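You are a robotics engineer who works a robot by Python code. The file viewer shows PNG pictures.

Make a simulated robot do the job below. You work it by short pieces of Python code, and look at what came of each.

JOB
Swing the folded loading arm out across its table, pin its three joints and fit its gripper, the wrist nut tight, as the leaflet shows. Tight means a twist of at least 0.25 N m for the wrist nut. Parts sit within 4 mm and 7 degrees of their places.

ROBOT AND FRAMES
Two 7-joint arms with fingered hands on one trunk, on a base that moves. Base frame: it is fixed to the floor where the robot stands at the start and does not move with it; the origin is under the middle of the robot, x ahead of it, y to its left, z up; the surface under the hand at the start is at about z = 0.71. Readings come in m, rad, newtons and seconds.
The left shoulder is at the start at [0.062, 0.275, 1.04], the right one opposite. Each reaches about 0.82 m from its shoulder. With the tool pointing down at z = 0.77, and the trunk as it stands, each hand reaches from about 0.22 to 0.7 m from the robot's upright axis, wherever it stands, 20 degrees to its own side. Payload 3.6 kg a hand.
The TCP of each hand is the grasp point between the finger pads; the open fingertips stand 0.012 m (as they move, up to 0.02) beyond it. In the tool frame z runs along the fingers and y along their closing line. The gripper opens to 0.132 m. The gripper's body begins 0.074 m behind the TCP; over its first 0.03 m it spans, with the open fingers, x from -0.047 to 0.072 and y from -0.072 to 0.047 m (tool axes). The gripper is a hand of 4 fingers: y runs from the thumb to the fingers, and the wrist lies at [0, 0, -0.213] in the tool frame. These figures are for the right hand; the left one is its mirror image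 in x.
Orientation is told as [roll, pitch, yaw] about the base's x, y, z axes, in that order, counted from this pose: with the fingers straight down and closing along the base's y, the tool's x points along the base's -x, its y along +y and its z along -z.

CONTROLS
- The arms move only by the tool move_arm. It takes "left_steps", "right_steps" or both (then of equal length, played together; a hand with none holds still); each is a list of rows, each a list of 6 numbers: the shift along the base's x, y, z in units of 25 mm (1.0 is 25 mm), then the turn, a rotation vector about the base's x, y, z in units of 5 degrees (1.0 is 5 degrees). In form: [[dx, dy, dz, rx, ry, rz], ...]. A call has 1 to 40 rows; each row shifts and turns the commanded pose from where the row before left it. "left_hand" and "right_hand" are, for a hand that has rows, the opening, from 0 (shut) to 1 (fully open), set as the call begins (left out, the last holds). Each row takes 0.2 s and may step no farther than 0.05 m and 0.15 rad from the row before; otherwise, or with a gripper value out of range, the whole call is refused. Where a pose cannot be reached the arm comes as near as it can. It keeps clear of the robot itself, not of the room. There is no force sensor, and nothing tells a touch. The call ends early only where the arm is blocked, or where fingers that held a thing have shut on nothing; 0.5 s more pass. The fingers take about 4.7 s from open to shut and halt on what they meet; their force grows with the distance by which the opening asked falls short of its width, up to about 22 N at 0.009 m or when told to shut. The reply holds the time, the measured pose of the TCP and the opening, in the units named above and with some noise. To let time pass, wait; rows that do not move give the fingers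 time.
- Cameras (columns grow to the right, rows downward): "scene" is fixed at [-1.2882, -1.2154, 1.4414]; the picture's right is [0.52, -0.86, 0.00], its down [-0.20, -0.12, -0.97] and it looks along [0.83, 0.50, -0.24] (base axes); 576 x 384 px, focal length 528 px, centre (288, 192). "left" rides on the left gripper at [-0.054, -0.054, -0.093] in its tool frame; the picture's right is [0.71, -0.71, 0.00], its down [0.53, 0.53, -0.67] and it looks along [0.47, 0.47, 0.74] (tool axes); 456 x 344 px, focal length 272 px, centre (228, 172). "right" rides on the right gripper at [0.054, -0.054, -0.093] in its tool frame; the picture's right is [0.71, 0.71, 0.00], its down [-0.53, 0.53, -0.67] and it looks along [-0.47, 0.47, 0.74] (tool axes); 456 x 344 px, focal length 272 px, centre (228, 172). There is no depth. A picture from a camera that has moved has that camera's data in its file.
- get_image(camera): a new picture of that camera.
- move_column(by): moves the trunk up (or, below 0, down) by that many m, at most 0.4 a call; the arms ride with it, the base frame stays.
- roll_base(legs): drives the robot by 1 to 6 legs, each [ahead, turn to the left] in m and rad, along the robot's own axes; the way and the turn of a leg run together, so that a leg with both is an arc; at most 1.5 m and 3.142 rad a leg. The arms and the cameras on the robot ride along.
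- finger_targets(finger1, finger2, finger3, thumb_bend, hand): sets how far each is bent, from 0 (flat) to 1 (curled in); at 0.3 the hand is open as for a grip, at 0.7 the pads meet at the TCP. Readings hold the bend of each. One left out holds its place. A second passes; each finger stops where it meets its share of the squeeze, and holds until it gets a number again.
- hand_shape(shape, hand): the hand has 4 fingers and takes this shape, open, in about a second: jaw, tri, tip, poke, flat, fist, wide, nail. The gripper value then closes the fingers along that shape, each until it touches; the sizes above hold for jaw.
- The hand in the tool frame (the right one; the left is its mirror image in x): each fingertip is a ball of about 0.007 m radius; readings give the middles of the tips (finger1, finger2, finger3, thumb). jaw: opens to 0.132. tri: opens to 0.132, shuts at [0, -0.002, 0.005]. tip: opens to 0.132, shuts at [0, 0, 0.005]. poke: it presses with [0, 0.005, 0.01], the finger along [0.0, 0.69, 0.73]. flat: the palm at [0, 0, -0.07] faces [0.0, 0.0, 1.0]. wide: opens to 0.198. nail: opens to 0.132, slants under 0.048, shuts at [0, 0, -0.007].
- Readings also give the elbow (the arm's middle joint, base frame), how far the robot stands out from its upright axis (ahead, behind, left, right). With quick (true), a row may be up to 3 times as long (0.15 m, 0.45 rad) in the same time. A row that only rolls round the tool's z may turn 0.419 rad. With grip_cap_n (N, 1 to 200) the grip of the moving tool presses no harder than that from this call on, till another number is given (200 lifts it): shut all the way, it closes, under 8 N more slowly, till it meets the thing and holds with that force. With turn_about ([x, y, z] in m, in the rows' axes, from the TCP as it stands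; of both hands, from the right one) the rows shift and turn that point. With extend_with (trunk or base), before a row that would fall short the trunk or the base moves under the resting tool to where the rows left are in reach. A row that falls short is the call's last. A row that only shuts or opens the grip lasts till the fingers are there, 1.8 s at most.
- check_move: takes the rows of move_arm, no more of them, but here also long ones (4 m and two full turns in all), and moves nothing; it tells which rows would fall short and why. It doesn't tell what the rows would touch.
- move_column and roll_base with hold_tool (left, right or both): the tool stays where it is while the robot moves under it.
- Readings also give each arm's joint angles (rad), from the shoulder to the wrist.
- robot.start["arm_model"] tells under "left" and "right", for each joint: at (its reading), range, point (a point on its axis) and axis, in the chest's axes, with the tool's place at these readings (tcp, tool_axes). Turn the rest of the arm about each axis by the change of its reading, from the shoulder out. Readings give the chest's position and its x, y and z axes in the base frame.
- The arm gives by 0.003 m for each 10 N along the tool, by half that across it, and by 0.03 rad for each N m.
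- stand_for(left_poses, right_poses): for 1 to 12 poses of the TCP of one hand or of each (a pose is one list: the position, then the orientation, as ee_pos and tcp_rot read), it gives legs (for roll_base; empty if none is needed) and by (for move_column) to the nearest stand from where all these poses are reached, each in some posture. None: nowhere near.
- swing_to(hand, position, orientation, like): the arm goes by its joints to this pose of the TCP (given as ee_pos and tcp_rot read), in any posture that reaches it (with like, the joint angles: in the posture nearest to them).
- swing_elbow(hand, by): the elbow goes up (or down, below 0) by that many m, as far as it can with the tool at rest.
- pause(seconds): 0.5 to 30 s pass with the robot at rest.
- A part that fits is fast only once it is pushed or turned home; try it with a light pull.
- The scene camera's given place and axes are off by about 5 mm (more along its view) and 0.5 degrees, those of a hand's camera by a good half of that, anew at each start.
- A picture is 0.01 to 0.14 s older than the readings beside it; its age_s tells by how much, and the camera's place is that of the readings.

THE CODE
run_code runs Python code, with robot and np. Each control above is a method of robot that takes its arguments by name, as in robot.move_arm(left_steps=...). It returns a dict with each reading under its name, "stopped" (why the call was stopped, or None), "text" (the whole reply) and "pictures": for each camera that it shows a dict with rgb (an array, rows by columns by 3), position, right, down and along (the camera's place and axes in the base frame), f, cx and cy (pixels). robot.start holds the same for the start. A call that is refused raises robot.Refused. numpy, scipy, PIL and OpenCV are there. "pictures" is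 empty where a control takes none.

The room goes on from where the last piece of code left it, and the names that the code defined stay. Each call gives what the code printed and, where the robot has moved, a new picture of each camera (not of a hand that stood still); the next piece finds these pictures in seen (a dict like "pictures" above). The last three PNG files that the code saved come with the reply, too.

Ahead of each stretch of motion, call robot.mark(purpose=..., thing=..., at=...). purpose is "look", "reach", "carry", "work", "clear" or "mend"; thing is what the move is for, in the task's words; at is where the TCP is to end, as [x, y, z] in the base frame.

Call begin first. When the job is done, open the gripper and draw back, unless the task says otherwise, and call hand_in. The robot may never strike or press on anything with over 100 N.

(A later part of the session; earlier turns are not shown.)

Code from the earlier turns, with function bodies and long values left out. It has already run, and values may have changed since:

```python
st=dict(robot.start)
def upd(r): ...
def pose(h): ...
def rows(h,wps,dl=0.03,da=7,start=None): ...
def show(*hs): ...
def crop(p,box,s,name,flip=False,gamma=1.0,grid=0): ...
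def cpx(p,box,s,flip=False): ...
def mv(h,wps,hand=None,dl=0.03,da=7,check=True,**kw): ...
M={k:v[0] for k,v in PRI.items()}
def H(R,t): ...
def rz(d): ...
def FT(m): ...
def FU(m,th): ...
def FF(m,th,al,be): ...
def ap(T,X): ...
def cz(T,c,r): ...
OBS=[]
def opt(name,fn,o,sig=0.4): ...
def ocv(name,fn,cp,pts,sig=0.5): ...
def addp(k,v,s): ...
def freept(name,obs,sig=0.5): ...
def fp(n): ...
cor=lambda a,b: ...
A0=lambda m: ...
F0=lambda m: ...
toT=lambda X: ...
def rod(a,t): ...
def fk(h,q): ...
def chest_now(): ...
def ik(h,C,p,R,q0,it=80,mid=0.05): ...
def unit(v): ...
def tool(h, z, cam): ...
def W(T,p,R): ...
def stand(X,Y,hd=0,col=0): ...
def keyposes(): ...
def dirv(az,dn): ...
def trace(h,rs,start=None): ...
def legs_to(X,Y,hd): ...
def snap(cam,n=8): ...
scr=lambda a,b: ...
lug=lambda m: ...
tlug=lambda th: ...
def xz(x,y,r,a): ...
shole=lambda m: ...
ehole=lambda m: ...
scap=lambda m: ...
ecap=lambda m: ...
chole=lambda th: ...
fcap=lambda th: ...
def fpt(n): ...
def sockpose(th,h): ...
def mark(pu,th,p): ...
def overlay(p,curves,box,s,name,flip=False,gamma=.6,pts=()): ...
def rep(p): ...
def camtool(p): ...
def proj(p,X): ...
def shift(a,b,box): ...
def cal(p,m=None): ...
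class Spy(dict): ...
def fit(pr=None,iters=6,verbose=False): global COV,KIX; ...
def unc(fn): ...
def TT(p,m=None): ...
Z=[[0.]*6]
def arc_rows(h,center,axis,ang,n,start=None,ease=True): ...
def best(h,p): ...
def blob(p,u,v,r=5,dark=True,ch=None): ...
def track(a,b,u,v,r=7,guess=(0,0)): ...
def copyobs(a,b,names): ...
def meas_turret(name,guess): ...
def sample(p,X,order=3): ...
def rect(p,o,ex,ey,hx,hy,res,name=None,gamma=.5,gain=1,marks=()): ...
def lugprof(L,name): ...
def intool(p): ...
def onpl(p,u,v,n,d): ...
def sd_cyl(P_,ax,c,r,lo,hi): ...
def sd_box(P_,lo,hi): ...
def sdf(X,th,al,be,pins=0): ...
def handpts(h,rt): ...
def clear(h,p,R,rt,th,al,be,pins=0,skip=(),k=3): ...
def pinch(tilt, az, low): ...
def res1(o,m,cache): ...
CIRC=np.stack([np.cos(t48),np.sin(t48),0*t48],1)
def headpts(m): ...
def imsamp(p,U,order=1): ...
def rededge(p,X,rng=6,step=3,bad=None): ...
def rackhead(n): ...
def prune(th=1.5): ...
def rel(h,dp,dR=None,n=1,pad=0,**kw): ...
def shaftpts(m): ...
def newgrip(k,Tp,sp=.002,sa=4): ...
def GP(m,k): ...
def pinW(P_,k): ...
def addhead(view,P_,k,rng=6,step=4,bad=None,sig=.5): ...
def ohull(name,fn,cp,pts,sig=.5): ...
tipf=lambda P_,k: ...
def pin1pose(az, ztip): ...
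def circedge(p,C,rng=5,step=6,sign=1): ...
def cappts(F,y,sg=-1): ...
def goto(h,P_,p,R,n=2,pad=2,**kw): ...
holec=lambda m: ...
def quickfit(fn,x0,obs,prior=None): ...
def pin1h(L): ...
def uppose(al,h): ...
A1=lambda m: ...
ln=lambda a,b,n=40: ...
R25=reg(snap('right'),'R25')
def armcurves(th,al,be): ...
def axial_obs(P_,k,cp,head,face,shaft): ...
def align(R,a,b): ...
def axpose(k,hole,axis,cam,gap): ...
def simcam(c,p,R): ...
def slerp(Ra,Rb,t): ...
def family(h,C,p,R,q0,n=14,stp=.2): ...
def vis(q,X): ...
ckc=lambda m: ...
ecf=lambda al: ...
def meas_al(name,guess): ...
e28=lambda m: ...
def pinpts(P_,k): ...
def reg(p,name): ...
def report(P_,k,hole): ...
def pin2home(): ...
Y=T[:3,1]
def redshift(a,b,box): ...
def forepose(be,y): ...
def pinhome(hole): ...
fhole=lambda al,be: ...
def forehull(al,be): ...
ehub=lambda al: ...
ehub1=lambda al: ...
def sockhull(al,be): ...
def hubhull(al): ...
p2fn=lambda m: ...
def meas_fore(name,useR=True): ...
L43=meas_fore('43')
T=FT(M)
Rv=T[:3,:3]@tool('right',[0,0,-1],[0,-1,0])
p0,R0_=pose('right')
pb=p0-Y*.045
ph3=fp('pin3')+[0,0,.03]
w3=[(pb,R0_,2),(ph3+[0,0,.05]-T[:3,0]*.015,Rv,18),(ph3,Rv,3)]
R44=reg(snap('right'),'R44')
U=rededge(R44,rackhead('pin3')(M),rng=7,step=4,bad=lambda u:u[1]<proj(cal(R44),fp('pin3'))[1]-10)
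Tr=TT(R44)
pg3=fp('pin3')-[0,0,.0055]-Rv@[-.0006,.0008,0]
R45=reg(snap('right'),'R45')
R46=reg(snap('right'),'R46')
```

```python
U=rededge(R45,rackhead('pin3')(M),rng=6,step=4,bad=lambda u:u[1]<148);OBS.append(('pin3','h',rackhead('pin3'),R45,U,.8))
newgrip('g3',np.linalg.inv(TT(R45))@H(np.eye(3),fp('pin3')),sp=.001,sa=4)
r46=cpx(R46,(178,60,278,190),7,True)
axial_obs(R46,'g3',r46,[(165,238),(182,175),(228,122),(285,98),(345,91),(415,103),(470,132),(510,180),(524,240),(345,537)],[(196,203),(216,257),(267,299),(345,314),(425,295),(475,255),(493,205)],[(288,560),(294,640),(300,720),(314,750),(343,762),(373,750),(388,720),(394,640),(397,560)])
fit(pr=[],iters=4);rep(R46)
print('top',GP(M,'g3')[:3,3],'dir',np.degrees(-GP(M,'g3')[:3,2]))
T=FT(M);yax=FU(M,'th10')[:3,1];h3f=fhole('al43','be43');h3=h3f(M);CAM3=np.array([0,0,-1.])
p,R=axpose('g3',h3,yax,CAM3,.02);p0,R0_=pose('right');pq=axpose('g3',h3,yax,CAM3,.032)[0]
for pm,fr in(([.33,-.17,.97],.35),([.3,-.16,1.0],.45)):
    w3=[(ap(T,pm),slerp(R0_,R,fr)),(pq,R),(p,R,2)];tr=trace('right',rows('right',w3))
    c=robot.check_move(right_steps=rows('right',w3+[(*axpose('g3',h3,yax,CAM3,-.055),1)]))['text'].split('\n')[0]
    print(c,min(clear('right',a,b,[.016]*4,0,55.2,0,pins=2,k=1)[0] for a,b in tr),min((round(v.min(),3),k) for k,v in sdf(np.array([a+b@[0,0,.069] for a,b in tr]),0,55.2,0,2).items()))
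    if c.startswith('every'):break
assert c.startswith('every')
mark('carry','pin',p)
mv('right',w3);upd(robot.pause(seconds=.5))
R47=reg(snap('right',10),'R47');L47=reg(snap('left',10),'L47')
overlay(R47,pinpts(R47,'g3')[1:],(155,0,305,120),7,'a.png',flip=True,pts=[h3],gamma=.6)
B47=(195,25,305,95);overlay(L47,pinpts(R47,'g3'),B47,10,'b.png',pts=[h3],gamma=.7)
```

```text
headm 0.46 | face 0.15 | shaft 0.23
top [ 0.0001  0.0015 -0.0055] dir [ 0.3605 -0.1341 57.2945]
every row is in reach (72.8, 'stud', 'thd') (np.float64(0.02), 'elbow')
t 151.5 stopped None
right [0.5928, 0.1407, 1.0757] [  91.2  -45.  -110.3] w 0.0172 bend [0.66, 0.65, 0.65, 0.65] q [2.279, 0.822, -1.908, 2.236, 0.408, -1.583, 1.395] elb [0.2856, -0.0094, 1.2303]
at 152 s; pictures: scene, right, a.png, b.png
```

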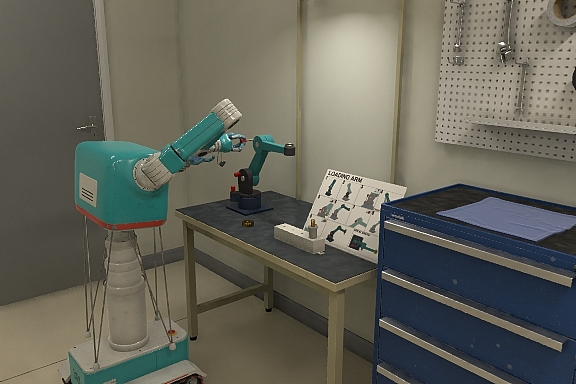

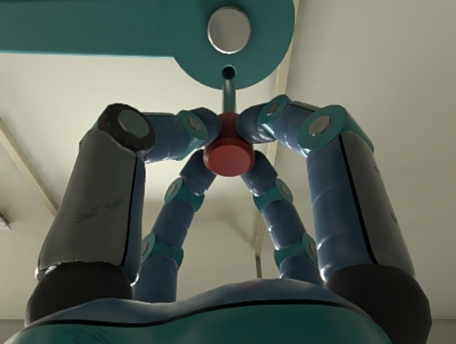

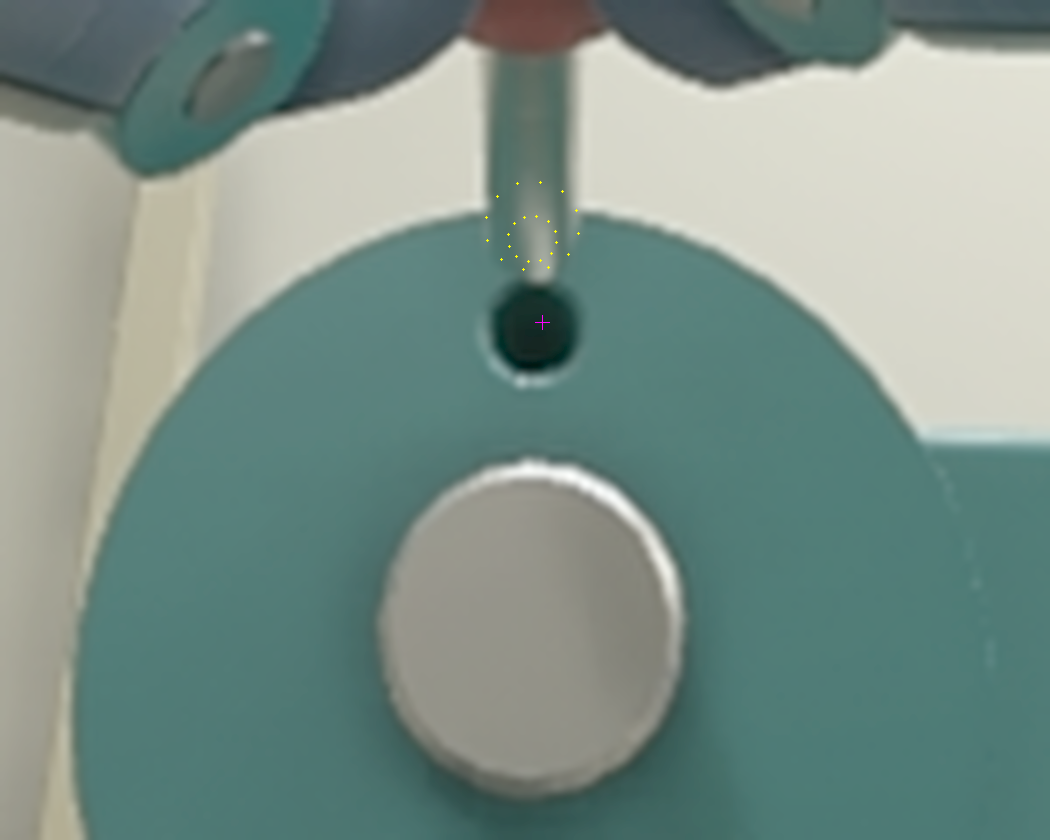

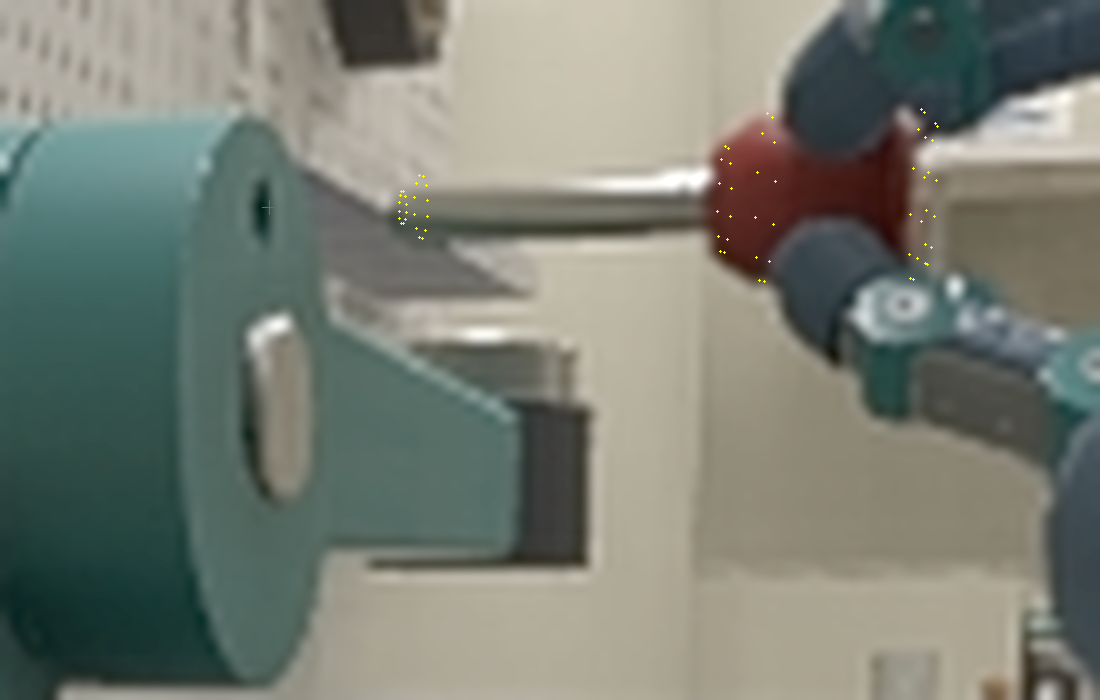

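```python
a47=cpx(R47,(155,0,305,120),7,True);l47=cpx(L47,B47,10)
print('sag check',shift(L43,L47,(168,40,215,95)),shift(L43,L47,(243,66,258,88)))
opt('fhole',h3f,a47(532,329),.3);opt('fhole',h3f,l47(262,213),.4);opt('ecapf',ecf('al43'),l47(286,407),.4)
ecap_h=cappts(lambda m:FF(m,'th10','al43','be43'),'y0')
ohull('ecaph',ecap_h,a47,[(535,458),(460,478),(402,540),(377,625),(395,720),(455,782),(530,801),(605,780),(665,715),(686,625),(665,540),(608,478)],.6)
ocv('ehub0',ehub('al43'),a47,[(450,217),(330,263),(220,348),(140,460),(88,600),(73,720),(620,217),(740,264),(840,340),(905,425)],.6)
ocv('ehub0',ehub('al43'),l47,[(245,114),(200,180),(180,370),(193,560),(250,684),(305,620)],.5)
ohull('shaft',lambda m:ap(pinW(R47,'g3')(m),shaftpts(m)),a47,[(481,80),(485,190),(583,80),(579,190)],.4)
ohull('shaft',lambda m:ap(pinW(R47,'g3')(m),shaftpts(m)),l47,[(392,211),(520,175),(680,168),(520,238),(680,231)],.3)
ohull('headm',lambda m:ap(pinW(R47,'g3')(m),headpts(m)),l47,[(762,113),(715,147),(705,200),(718,255),(752,280)],.4)
fit(pr=['al43','be43','fha','her','y0'],iters=6);rep(R47);rep(L47);report(R47,'g3',h3f)
```

```text
sag check [-0.0354  0.3009] [-0.0823  0.2772]
al43 55.4305±0.1490; be43 -0.1356±0.2030; fha 90.4420±0.5060; her 0.0270±0.0002; y0 -0.0373±0.0003
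fhole [0.07 0.07] | ecaph 0.36 | ehub0 0.29 | shaft 0.23
fhole [ 0.02 -0.19] | ecapf [-0.12  0.23] | ehub0 0.23 | shaft 0.16 | headm 0.2
tip-hole (array([ 0.0002, -0.0199, -0.0002]), array([0.0002, 0.0005, 0.0003])) dir (array([-0.3475, 57.2936,  0.3556]), array([0.1891, 0.002 , 0.2666]))
at 152 s; pictures: none, as the robot has not moved
```

```python
Y=FU(M,'th10')[:3,1];p0=TT(R47)[:3,3];mark('work','pin',p0+Y*.066);tot=0
for d,n in((.026,5),(.029,6)):
    rel('right',Y*d,n=n);tot+=d;P_=snap('right',4);adv=(best('right',P_)[0]-p0)@Y;sh=shift(R47,P_,(208,140,248,172));print(tot,adv,sh)
    assert abs(adv-tot)<.0025 and np.abs(sh).max()<1.2
rel('right',Y*.0145,n=5,pad=1);tot+=.0145
R48=snap('right');L48=reg(snap('left',10),'L48');print(tot,(best('right',R48)[0]-p0)@Y,shift(R47,R48,(208,140,248,172)))
q=dict(L47);q['rgb']=L48['rgb'];overlay(q,[pinhome(h3f(M))],B47,10,'b.png',gamma=.7)
```

```text
t 153.5 stopped None
right [0.6188, 0.1303, 1.0754] [  91.3  -45.1 -110.3] w 0.0172 bend [0.66, 0.65, 0.65, 0.65] q [2.262, 0.819, -1.929, 2.149, 0.38, -1.504, 1.381] elb [0.2902, -0.0093, 1.2236]
0.026 0.026611033045234433 [ 0.3554 -0.6683]
t 155.2 stopped None
right [0.6451, 0.1213, 1.0762] [  91.3  -45.1 -110.4] w 0.0168 bend [0.65, 0.65, 0.65, 0.65] q [2.243, 0.801, -1.95, 2.046, 0.36, -1.422, 1.37] elb [0.2971, -0.0088, 1.2195]
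0.055 0.055136174171385895 [ 0.1039 -1.1811]
t 156.9 stopped None
right [0.6575, 0.1173, 1.0755] [  91.3  -45.  -110.3] w 0.0179 bend [0.66, 0.65, 0.66, 0.65] q [2.225, 0.796, -1.948, 1.997, 0.349, -1.386, 1.358] elb [0.2979, -0.0093, 1.2167]
0.0695 0.06776589079211395 [0.213  0.0163]
at 157 s; pictures: scene, right, b.png
```

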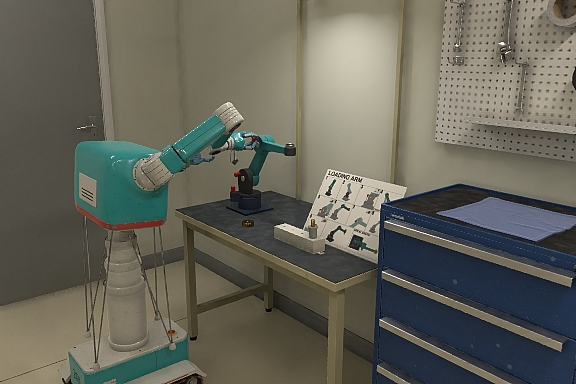

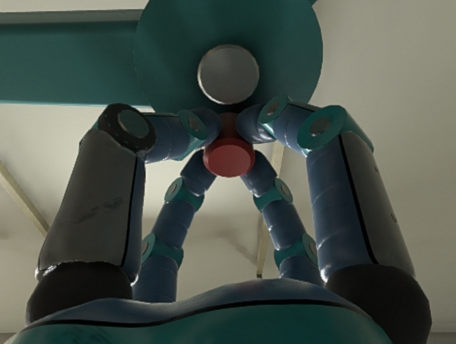

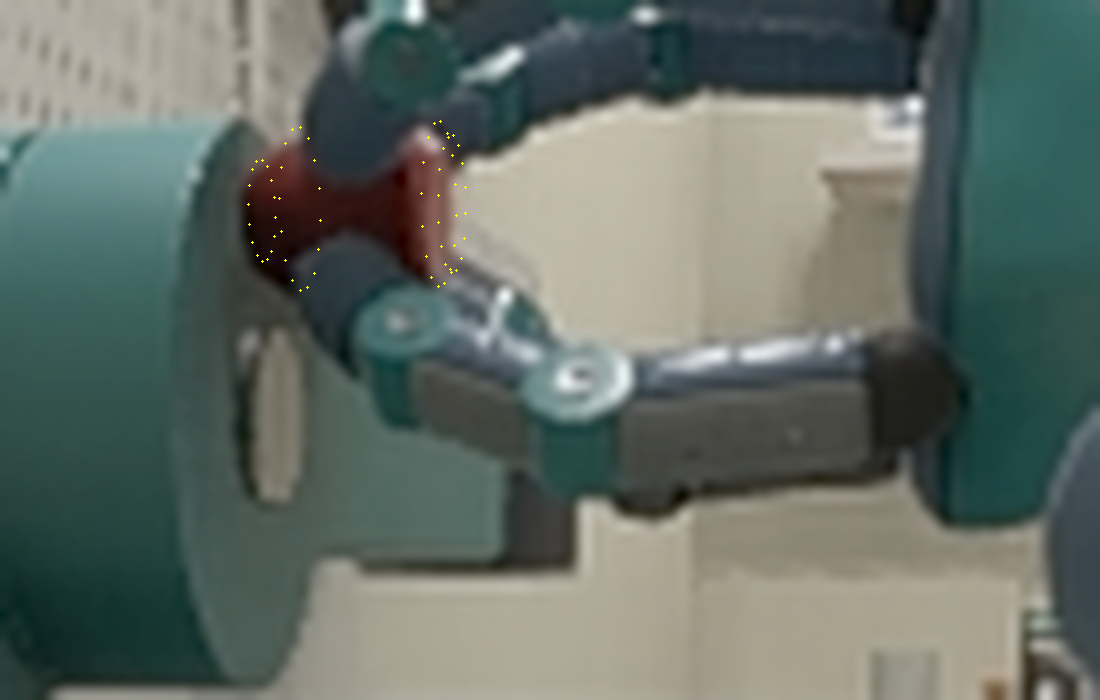

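```python
g46=cpx(R46,(50,25,190,135),7,True);g25=cpx(R25,(0,25,140,135),7,True)
addp('rfl',.021,.002);addp('hst',.027,.004);addp('tfl',.005,.002);addp('rst',.009,.001);addp('rba',.016,.001);addp('rstt',.007,.001);addp('cst',.002,.001)
GW=lambda m:H(np.eye(3),fpt('stud')(m))
def rings(*a): return np.vstack([CIRC*r_+[0,0,z] for r_,z in a])
flange=lambda m:rings((m['rfl'],-m['hst']),(m['rfl'],-m['hst']-m['tfl']))
stud=lambda m:rings((m['rstt'],0),(m['rst'],-m['cst']),(m['rst'],-m['hst']))
barrel0=lambda m:rings((m['rba'],-m['hst']-m['tfl']),(m['rba'],m['zrk']-m['_stud2']))
ohull('flange',lambda m:ap(GW(m),flange(m)),g46,[(320,160),(240,195),(195,280),(184,370),(450,597),(540,575),(610,525),(645,420),(620,320)])
ohull('flange',lambda m:ap(GW(m),flange(m)),g25,[(720,128),(620,108),(520,140),(465,210),(452,265),(700,548),(800,566),(900,546),(965,490)])
ocv('fltop',lambda m:cz(GW(m),[0,0,-m['hst']],m['rfl']),g25,[(470,260),(500,340),(580,445),(690,520),(800,549)])
ohull('studh',lambda m:ap(GW(m),stud(m)),g46,[(375,225),(330,325),(345,385),(430,439),(500,395),(570,300),(595,245)])
ohull('studh',lambda m:ap(GW(m),stud(m)),g25,[(860,76),(800,90),(720,165),(630,265),(635,320),(690,375),(770,399),(880,330),(960,265)])
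ocv('studt',lambda m:cz(GW(m),[0,0,0],m['rstt']),g25,[(827,115),(850,170),(920,213)]);ocv('studt',lambda m:cz(GW(m),[0,0,0],m['rstt']),g46,[(455,240),(520,273),(580,240)])
ohull('barrel',lambda m:ap(GW(m),barrel0(m)),g46,[(168,440),(155,560),(230,660),(340,698),(430,640)]);ohull('barrel',lambda m:ap(GW(m),barrel0(m)),g25,[(430,318),(345,405),(340,500),(430,620),(560,676),(700,590)])
for n,u,v in(('1',373,58),('2',300,58),('3',229,59)):opt('rkhole',lambda m,n=n:np.r_[fpt('pin'+n)(m)[:2],m['zrk']],blob(R46,u,v,r=9),1.)
fit(pr=['rfl','hst','tfl','rst','rstt','cst','rba','zrk','rki'],iters=6);rep(R46);rep(R25);print(toT(fp('stud')))
T=FT(M);p0,R0_=pose('right');pb=p0-Y*.04
mark('clear','pin',pb)
upd(robot.move_arm(right_steps=Z*5+rows('right',[(pb,None,3)]),right_hand=.3));show('right')
L49=meas_fore('49') if False else reg(snap('left',10),'L49');R49=reg(snap('right'),'R49')
print('elbow',shift(L47,L49,(168,45,212,95)),'socket',shift(L47,L49,(243,66,258,88)),'far',shift(L47,L49,(280,15,385,52)),'cheek',shift(L47,L49,(160,168,212,222)))
q=dict(L47);q['rgb']=L49['rgb'];overlay(q,[pinhome(h3f(M))],B47,10,'b.png',gamma=.7)
```

```text
rfl 0.0206±0.0001; hst 0.0285±0.0004; tfl 0.0037±0.0004; rst 0.0078±0.0001; rstt 0.0060±0.0002; cst 0.0019±0.0005; rba 0.0162±0.0002; zrk 0.7593±0.0008; rki 0.0165±0.0001
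headm 0.46 | face 0.15 | shaft 0.23 | flange 0.41 | studh 0.3 | studt 0.14 | barrel 0.61 | rkhole [-0.33  0.37] | rkhole [ 0.16 -0.3 ] | rkhole [ 0.02 -0.15]
headm 0.45 | face 0.2 | shaft 0.27 | flange 0.29 | fltop 0.39 | studh 0.3 | studt 0.13 | barrel 0.74
[ 0.6125 -0.139   0.8344]
t 159.8 stopped None
right [0.6204, 0.1313, 1.0745] [  91.1  -45.  -110.2] w 0.0397 bend [0.58, 0.58, 0.58, 0.58] q [2.264, 0.813, -1.937, 2.136, 0.38, -1.494, 1.384] elb [0.2917, -0.0077, 1.2262]
elbow [-0.2956  0.1112] socket [-1.0461  1.0455] far [-27.5167  -0.4851] cheek [-0.0929  0.0704]
at 160 s; pictures: scene, right, b.png
```

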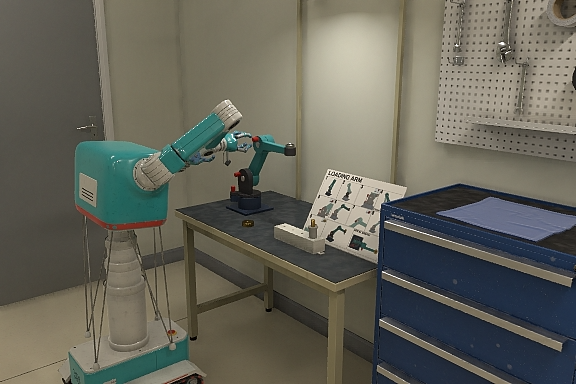

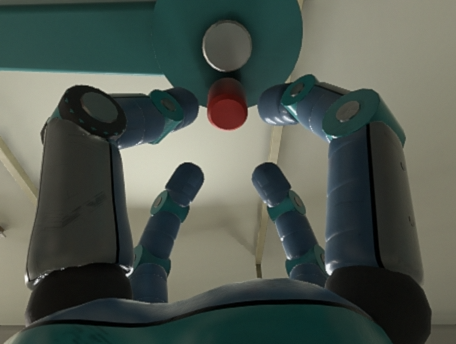

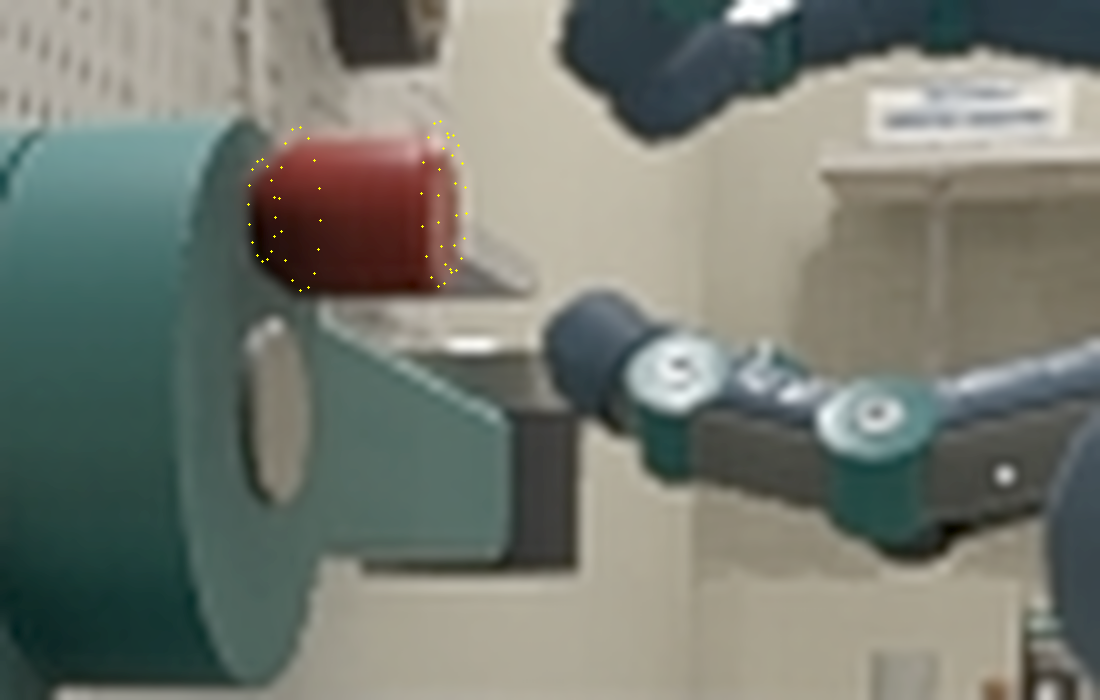

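```python
T=FT(M);Rv=T[:3,:3]@tool('right',[0,0,-1],[0,-1,0]);ph=fp('stud')+[0,0,.028];p0,R0_=pose('right')
wr=[(ap(T,[.36,-.165,.98]),slerp(R0_,Rv,.62),10),(ph+[0,0,.015],Rv,10),(ph,Rv,2)]
plv,Rlv=W(T,[.10,-.29,.93],tool('left',dirv(35,-22),[0,0,1]))
wl=[(pose('left')[0],None,6),(plv,Rlv,16)]
rr,ll=rows('right',wr),rows('left',wl)
c=robot.check_move(right_steps=rr+rows('right',[(ph-[0,0,.036],None,1),(ph+[0,0,.06],None,1)],start=(ph,Rv)),left_steps=ll+Z*2)['text'];print(c);assert c.startswith('every')
print(min(clear('right',a,b,[.027]*4,0,55.2,0,pins=2,k=1)[0] for a,b in trace('right',rr)))
mark('reach','gripper',fp('stud')-[0,0,.007])
upd(robot.move_arm(right_steps=rr+Z,left_steps=ll+Z));show('right','left')
R50=reg(snap('right'),'R50');L50=reg(snap('left'),'L50')
overlay(R50,[ap(GW(M),stud(M))[::2],ap(GW(M),flange(M))[::2]],(168,30,288,150),8,'a.png',flip=True,gamma=.8)
```

```text
every row is in reach
left fingertips at the last pose, as now bent (base frame): [[0.477, 0.234, 0.962], [0.484, 0.21, 0.901], [0.419, 0.192, 0.9], [0.412, 0.216, 0.963]]
right fingertips at the last pose, as now bent (base frame): [[0.409, -0.293, 0.917], [0.444, -0.305, 0.918], [0.432, -0.34, 0.918], [0.397, -0.327, 0.918]]
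(17.4, 'stud', 'f1d')
t 164.6 stopped None
right [0.4206, -0.3155, 0.8619] [ -0.1  -0.1 -64.1] w 0.0397 bend [0.58, 0.58, 0.58, 0.58] q [1.813, 1.311, -2.096, 0.904, 2.189, -1.361, -1.012] elb [0.1891, -0.1443, 1.1192]
left [0.4461, 0.2183, 0.93] [-120.1  -41.3   36.2] w 0.0813 bend [0.46, 0.46, 0.45, 0.45] q [0.536, 0.333, -1.007, 2.173, -0.911, -0.421, -2.608] elb [0.425, 0.6759, 0.7488]
at 165 s; pictures: scene, right, left, a.png
```

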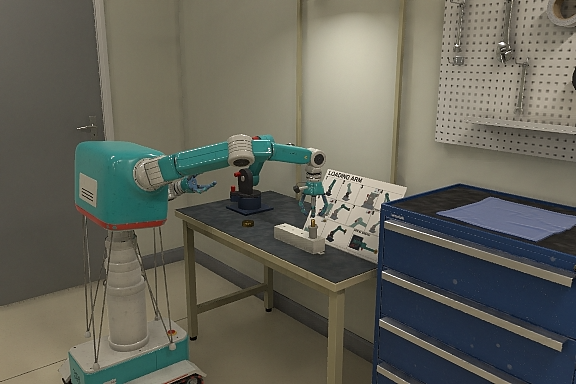

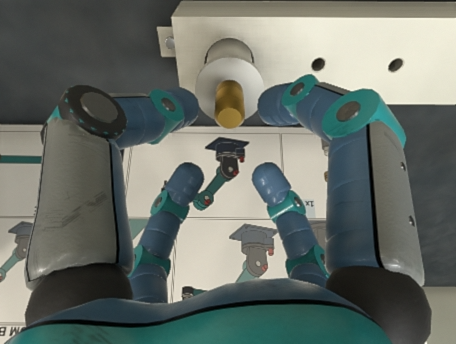

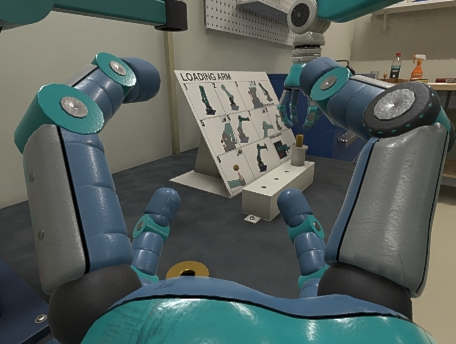

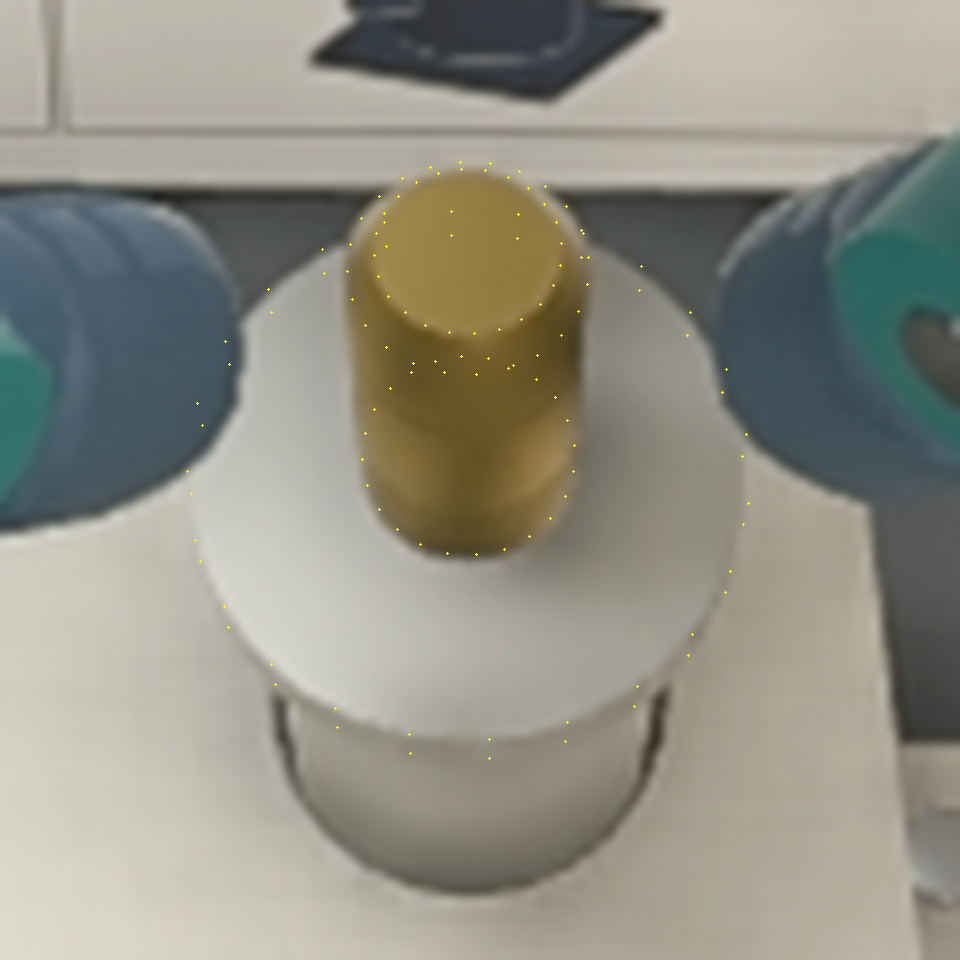

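```python
g50=cpx(R50,(168,30,288,150),8,True)
ohull('studh',lambda m:ap(GW(m),stud(m)),g50,[(344,280),(356,440),(400,535),(468,561),(540,533),(582,440),(593,280),(468,165)])
ocv('studt',lambda m:cz(GW(m),[0,0,0],m['rstt']),g50,[(372,255),(400,312),(468,336),(535,312),(563,255)])
ocv('fltop',lambda m:cz(GW(m),[0,0,-m['hst']],m['rfl']),g50,[(193,510),(240,630),(340,712),(470,740),(600,712),(695,635),(745,510)])
fit(pr=['rfl','hst','tfl','rst','rba'],iters=4);rep(R50)
Tr=TT(R50);pg=fp('stud')-[0,0,.007]-Rv@[-.0002,.0008,0]
upd(robot.move_arm(right_steps=rows('right',[(pg+[0,0,.024],Rv,2),(pg,Rv,4)],start=(Tr[:3,3],Tr[:3,:3]))));show('right')
R51=reg(snap('right'),'R51')
upd(robot.move_arm(right_steps=Z,right_hand=0.));show('right');print(st['right_fingertips'])
assert .006<st['right_gripper_width']<.017
mark('carry','gripper',pg+[0,0,.07])
rel('right',[0,0,.07],n=10);print(st['right_fingertips'])
R52=reg(snap('right'),'R52');L52=reg(snap('left',12),'L52');S52=snap('scene',12)
crop(R52,(168,40,288,190),6,'a.png',flip=True,gamma=.8)
crop(L52,(275,95,325,175),12,'b.png',gamma=.7)
crop(S52,(295,195,335,250),16,'c.png',gamma=.8)
```

```text
rfl 0.0205±0.0001; hst 0.0286±0.0003; tfl 0.0038±0.0004; rst 0.0079±0.0001; rba 0.0162±0.0002
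studh 0.33 | studt 0.11 | fltop 0.22
t 166.1 stopped None
right [0.4186, -0.3158, 0.8289] [ -0.2  -0.1 -64.6] w 0.0397 bend [0.58, 0.58, 0.58, 0.58] q [1.745, 1.311, -2.079, 0.937, 2.183, -1.29, -0.99] elb [0.1891, -0.1475, 1.1055]
t 168.4 stopped None
right [0.4187, -0.3159, 0.8286] [ -0.1  -0.2 -64.6] w 0.0105 bend [0.68, 0.66, 0.67, 0.67] q [1.745, 1.311, -2.079, 0.939, 2.183, -1.288, -0.99] elb [0.1891, -0.1475, 1.1055]
[[0.0097, 0.0, 0.0061], [-0.0002, 0.0128, 0.0058], [-0.0117, -0.0004, 0.0046], [0.0005, -0.0093, 0.0037]]
t 171.6 stopped None
right [0.4189, -0.3153, 0.8994] [ -0.1  -0.2 -64.6] w 0.0103 bend [0.68, 0.66, 0.67, 0.67] q [1.88, 1.326, -2.084, 0.888, 2.162, -1.442, -1.002] elb [0.1854, -0.1403, 1.1328]
[[0.0097, 0.0, 0.0061], [-0.0002, 0.0128, 0.0058], [-0.0117, -0.0004, 0.0046], [-0.0008, -0.0099, 0.0033]]
at 172 s; pictures: scene, right, a.png, b.png, c.png
```

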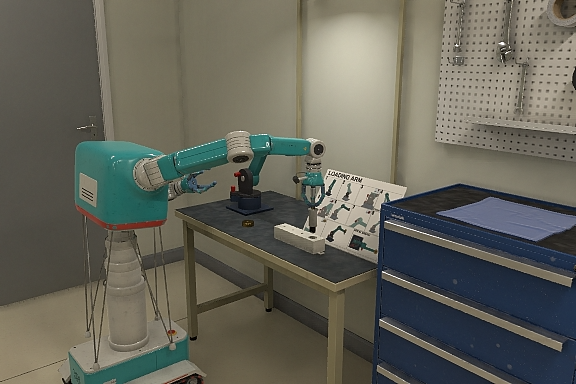

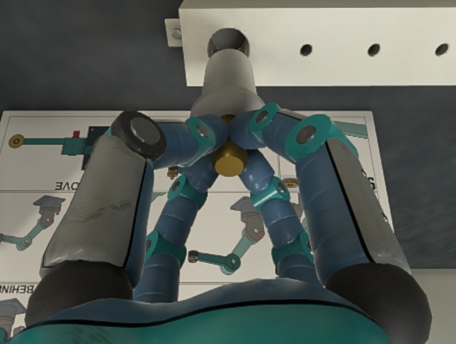

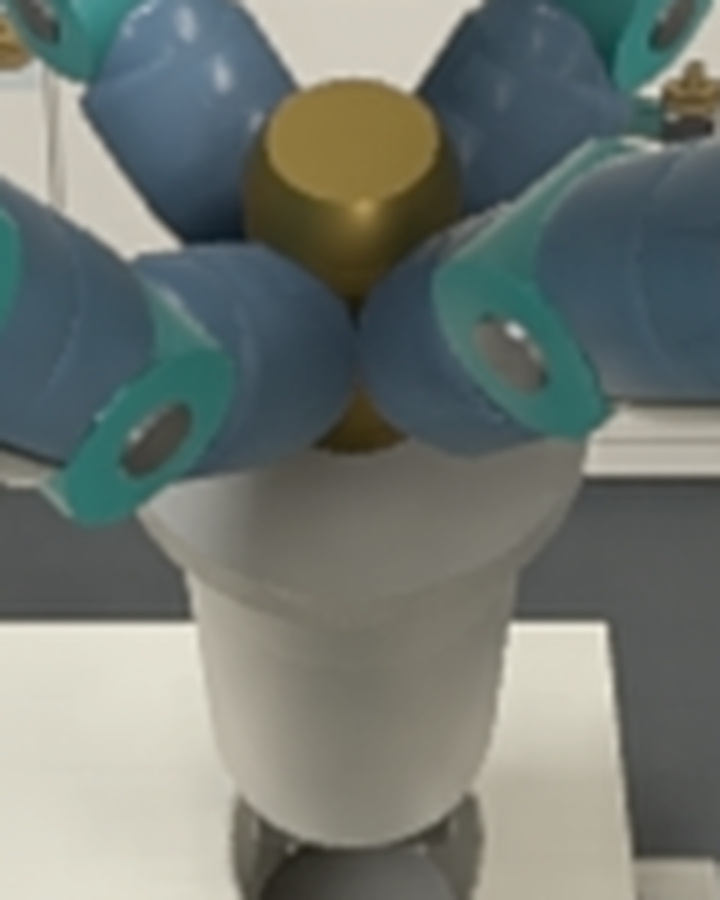

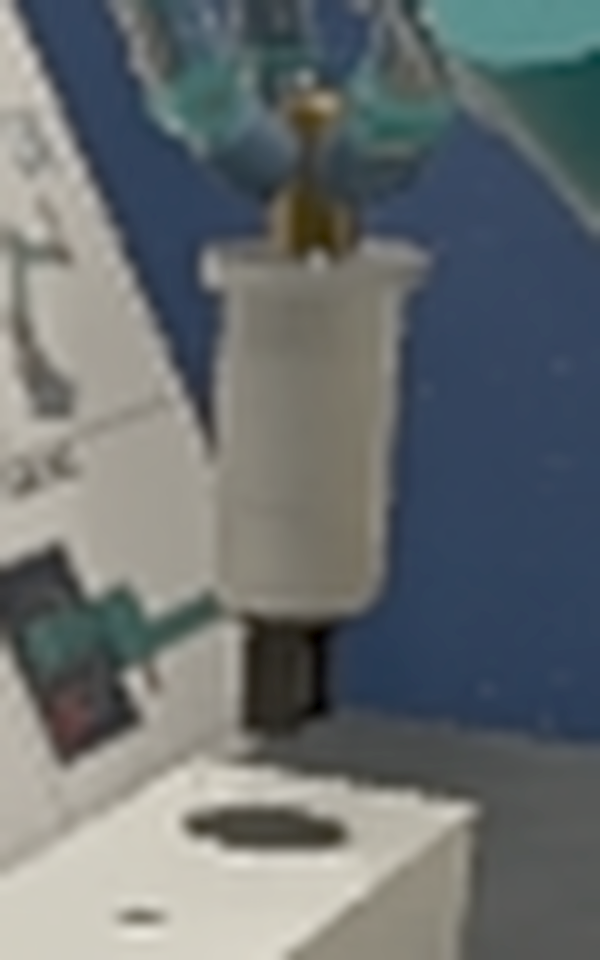

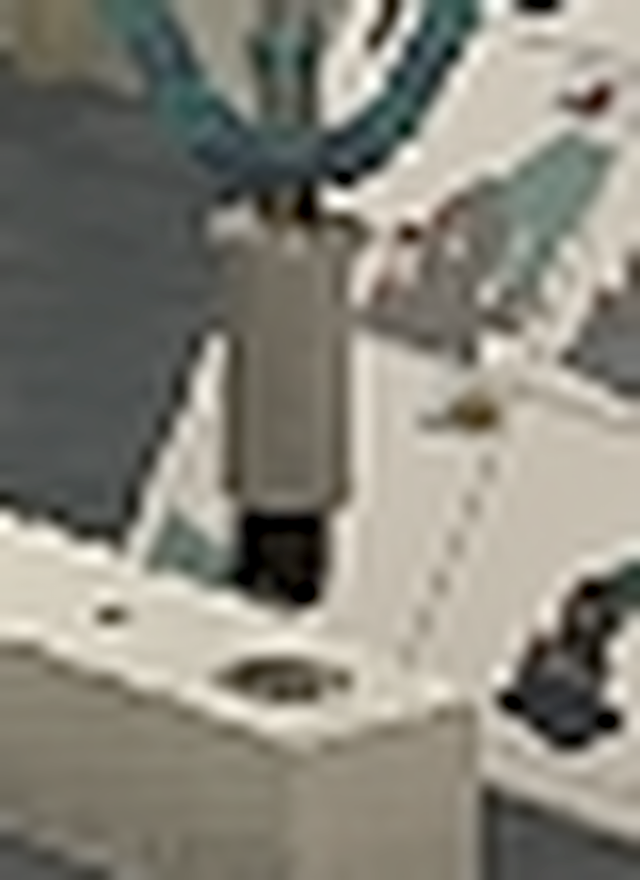

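```python
newgrip('g4',np.linalg.inv(TT(R51))@H(FT(M)[:3,:3],fp('stud')),sp=.0012,sa=3)
addp('lba',.062,.006);addp('ljaw',.022,.005);addp('cba',.003,.002)
def barrel(m): z0=-m['hst']-m['tfl'];return rings((m['rba'],z0),(m['rba'],z0-m['lba']+m['cba']),(m['rba']-m['cba'],z0-m['lba']))
g52=cpx(R52,(168,40,288,190),6,True);l52=cpx(L52,(275,95,325,175),12)
def grip_obs(P_,cp):
    ocv('studt',lambda m:cz(pinW(P_,'g4')(m),[0,0,0],m['rstt']),cp,[(266,140),(295,186),(353,202),(412,186),(440,140),(353,78),(300,92),(408,92)])
    ohull('barrel',lambda m:ap(pinW(P_,'g4')(m),barrel(m)),cp,[(191,595),(201,660),(214,730),(255,812),(355,848),(455,808),(495,730),(506,660),(514,595)])
    ocv('fltop',lambda m:cz(pinW(P_,'g4')(m),[0,0,-m['hst']],m['rfl']),cp,[(200,545),(280,585),(355,595),(440,582),(520,538)],.8)
grip_obs(R52,g52)
ohull('barrel',lambda m:ap(pinW(R52,'g4')(m),barrel(m)),l52,[(222,340),(215,440),(400,340),(391,480),(385,570),(300,620)],.4)
ohull('flange',lambda m:ap(pinW(R52,'g4')(m),flange(m)),l52,[(199,265),(432,265),(380,238),(240,240)],.5)
fit(pr=['lba','cba','rba'],iters=5);rep(R52);rep(L52);print('top',GP(M,'g4')[:3,3],'dir',np.degrees(-GP(M,'g4')[:3,2]))
addp('th5',.3,.5);addp('al5',55.3,.3);addp('be5',-.5,.7)
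SK=lambda m,k='5':FF(m,'th'+k,'al'+k,'be'+k)@H(np.eye(3),[m['L2'],m['yk'],m['hk']])
def grippose(gap,k='5',yaw=0):
    Tg=SK(M,k)@H(rz(yaw),[0,0,gap+M['hst']+M['tfl']])@np.linalg.inv(GP(M,'g4'));return Tg[:3,3],Tg[:3,:3]
pg,Rg=grippose(.098);print(toT(pg))
mark('carry','gripper',pg)
upd(robot.move_column(by=.24));show('right','left')
upd(robot.roll_base(legs=[[.10,0]]));show('right','left');print(toT([*st['robot x, y, heading'][:2],0]),toT(pose('right')[0]),toT(pose('left')[0]),st['chest position'],st['chest axes'])
w=[(pg+T[:3,:3]@[.07,0,.003],Rg),(pg,Rg,4)]
print(robot.check_move(right_steps=rows('right',w+[(*grippose(-.02),1)]))['text'])
mv('right',w);upd(robot.pause(seconds=.5))
R53=reg(snap('right'),'R53');L53=reg(snap('left',12),'L53');print(shift(R52,R53,(205,55,255,105)))
crop(R53,(178,0,278,110),8,'a.png',flip=True,gamma=.7)
u,v=proj(cal(L53),SK(M)[:3,3]).astype(int);B53=(u-45,v-85,u+45,v+45);print(B53);crop(L53,B53,9,'b.png',gamma=.6)
```

```text
lba 0.0641±0.0013; cba 0.0025±0.0017; rba 0.0162±0.0001
studt 0.19 | barrel 0.17 | fltop 0.35
barrel 0.17 | flange 0.29
top [-0.001   0.0025 -0.007 ] dir [ 1.2789 -1.072  57.2715]
[ 0.3365 -0.0239  1.1974]
t 175.1 stopped None
right [0.419, -0.3146, 1.1374] [ -0.2   0.1 -64.6] w 0.01 bend [0.68, 0.67, 0.67, 0.67] q [1.335, 1.171, -0.991, 0.688, 1.461, -1.763, -1.0] elb [0.1929, -0.1426, 1.3008]
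left [0.4475, 0.2174, 1.1688] [-120.   -41.1   36. ] w 0.0813 bend [0.46, 0.46, 0.45, 0.45] q [0.592, 0.393, -1.096, 2.117, -1.035, -0.504, -2.349] elb [0.4489, 0.6803, 1.016]
t 176.9 stopped None
right [0.5136, -0.3498, 1.1385] [ -0.1  -0.1 -64.7] w 0.0101 bend [0.68, 0.67, 0.67, 0.67] q [1.337, 1.173, -0.991, 0.689, 1.461, -1.763, -0.998] elb [0.2857, -0.1738, 1.3034]
left [0.542, 0.1832, 1.1696] [-119.8  -41.1   36.1] w 0.0813 bend [0.46, 0.46, 0.45, 0.45] q [0.592, 0.393, -1.096, 2.117, -1.031, -0.506, -2.351] elb [0.5445, 0.6477, 1.0167]
[ 0.0181 -0.5638  0.    ] [ 0.6138 -0.0384  1.1385] [ 0.1016 -0.1886  1.1696] [0.2198, 0.3848, 1.2541] [[0.939, -0.3438, -0.0066], [0.3438, 0.939, 0.0001], [0.0061, -0.0024, 1.0]]
every row is in reach
right fingertips at the last pose, as now bent (base frame): [[0.615, -0.083, 1.075], [0.631, -0.087, 1.075], [0.625, -0.103, 1.075], [0.611, -0.096, 1.075]]
t 179.8 stopped None
right [0.6196, -0.0927, 1.1972] [  1.2  -0.7 -64.3] w 0.01 bend [0.68, 0.67, 0.67, 0.67] q [1.534, 1.012, -1.072, 1.292, 1.655, -1.824, -0.175] elb [0.3386, -0.1399, 1.3311]
[ 8.5639 44.0366]
(np.int64(178), np.int64(78), np.int64(268), np.int64(208))
at 180 s; pictures: scene, right, left, a.png, b.png
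```

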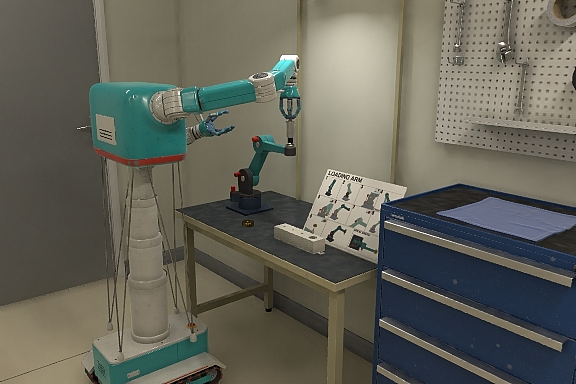

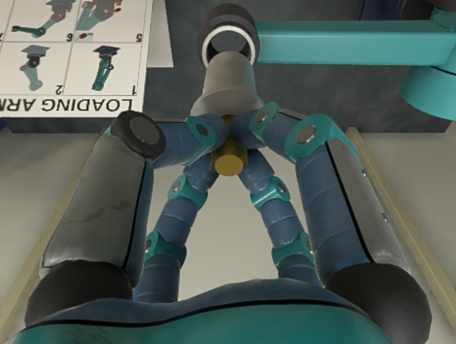

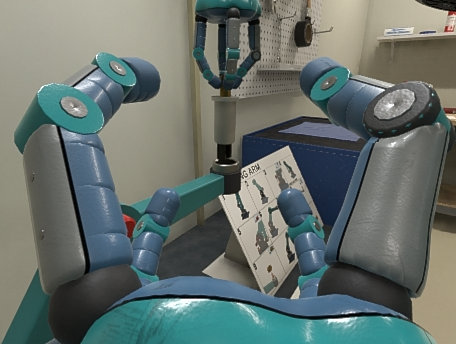

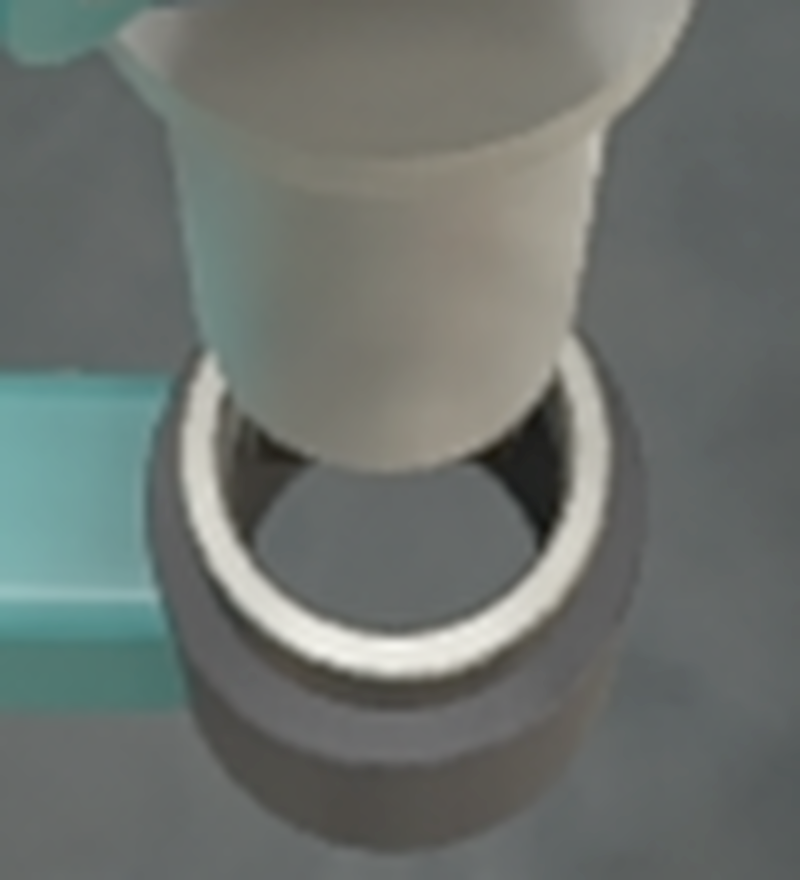

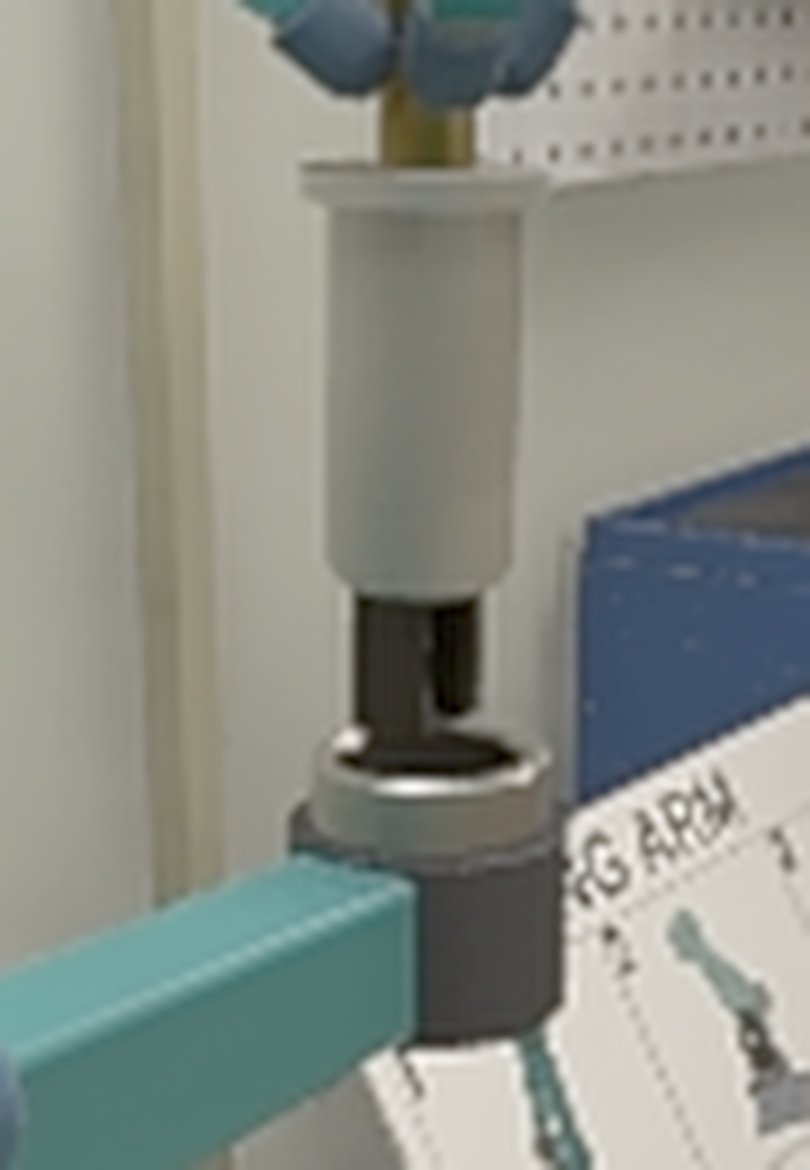

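```python
a53=cpx(R53,(178,0,278,110),8,True);l53=cpx(L53,B53,9)
print('stud in hand',shift(R52,R53,(215,146,246,172)))
def ringh(k): return lambda m:ap(SK(m,k),rings((m['rk']-.0005,0),(m['rk'],-.001),(m['rk'],m['hb']-m['hk'])))
def bodyh(k): return lambda m:ap(SK(m,k),rings((m['rb'],m['hb']-m['hk']),(m['rb'],m['hb2']-m['hk'])))
def barh(P_): return lambda m:ap(pinW(P_,'g4')(m),barrel(m))
ohull('barrel',barh(R53),a53,[(172,140),(186,230),(203,325),(255,425),(388,473),(520,420),(573,325),(589,230),(601,140)])
ocv('sock',lambda m:cz(SK(m),[0,0,-.0005],m['rk']-.0003),a53,[(181,460),(205,560),(280,646),(395,679),(510,645),(587,555),(611,455),(590,360)])
ocv('socki',lambda m:cz(SK(m),[0,0,0],m['rki']+.0003),a53,[(217,455),(238,540),(300,608),(395,634),(490,607),(553,540),(574,455)],.8)
ohull('sockh',bodyh('5'),a53,[(145,510),(168,630),(215,760),(300,835),(397,855),(500,830),(580,755),(625,630),(647,505)])
ohull('barrel',barh(R53),l53,[(328,240),(327,400),(326,540),(525,240),(520,400),(514,540),(420,598),(343,582),(497,585)],.3)
ohull('flange',lambda m:ap(pinW(R53,'g4')(m),flange(m)),l53,[(301,183),(550,186),(340,164),(510,168)],.4)
ohull('studh',lambda m:ap(pinW(R53,'g4')(m),stud(m)),l53,[(381,135),(476,135)],.3)
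ohull('ring',ringh('5'),l53,[(311,790),(550,785),(480,724)],.4)
ohull('sockh',bodyh('5'),l53,[(288,845),(569,850),(567,930),(564,995),(450,1045),(520,1035)],.3)
fit(pr=['th5','al5','be5','lba','cba','rba','rki','hst','tfl','hk','hb','hb2'],iters=6);rep(R53);rep(L53)
def greport(P_,k):
    f=lambda m:np.linalg.inv(SK(m,k))@pinW(P_,'g4')(m)
    print('barrel end in socket',unc(lambda m:ap(f(m),[0,0,-m['hst']-m['tfl']-m['lba']])),'tilt',unc(lambda m:np.degrees(f(m)[:2,2])),'flange gap',ap(f(M),[0,0,-M['hst']-M['tfl']]),'socket',toT(SK(M,k)[:3,3]))
greport(R53,'5')
addp('jo',.0095,.003);addp('ji',.005,.003);addp('jw',.0055,.003);addp('jyaw',0,10)
def jaw(P_,sg): return lambda m:ap(pinW(P_,'g4')(m)@H(rz(m['jyaw']),[0,0,-m['hst']-m['tfl']-m['lba']]),[[sg*x,y*m['jw'],z] for x in(m['ji'],m['jo']) for y in(1,-1) for z in(0,-m['ljaw'])])
overlay(L53,[jaw(R53,1)(M),jaw(R53,-1)(M)],(208,136,243,166),25,'a.png',gamma=.4)
overlay(L52,[jaw(R52,1)(M),jaw(R52,-1)(M)],(288,141,312,161),35,'b.png',gamma=.4)
```

```text
stud in hand [-0.198  -0.6967]
th5 -0.0164±0.1455; al5 55.0006±0.2015; be5 -0.0678±0.2366; lba 0.0628±0.0008; cba 0.0024±0.0008; rba 0.0160±0.0001; rki 0.0165±0.0001; hst 0.0285±0.0002; tfl 0.0039±0.0004; hk 0.0272±0.0006; hb 0.0165±0.0005; hb2 -0.0161±0.0005
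barrel 0.56 | sock 0.28 | socki 0.19 | sockh 0.34
barrel 0.23 | flange 0.37 | studh 0.37 | ring 0.28 | sockh 0.21
barrel end in socket (array([-0.0004,  0.0009,  0.0315]), array([0.0002, 0.0003, 0.0007])) tilt (array([ 0.5026, -0.0963]), array([0.2631, 0.2282])) flange gap [0.0002 0.0008 0.0943] socket [ 0.3355 -0.0236  1.0761]
at 180 s; pictures: a.png, b.png
```

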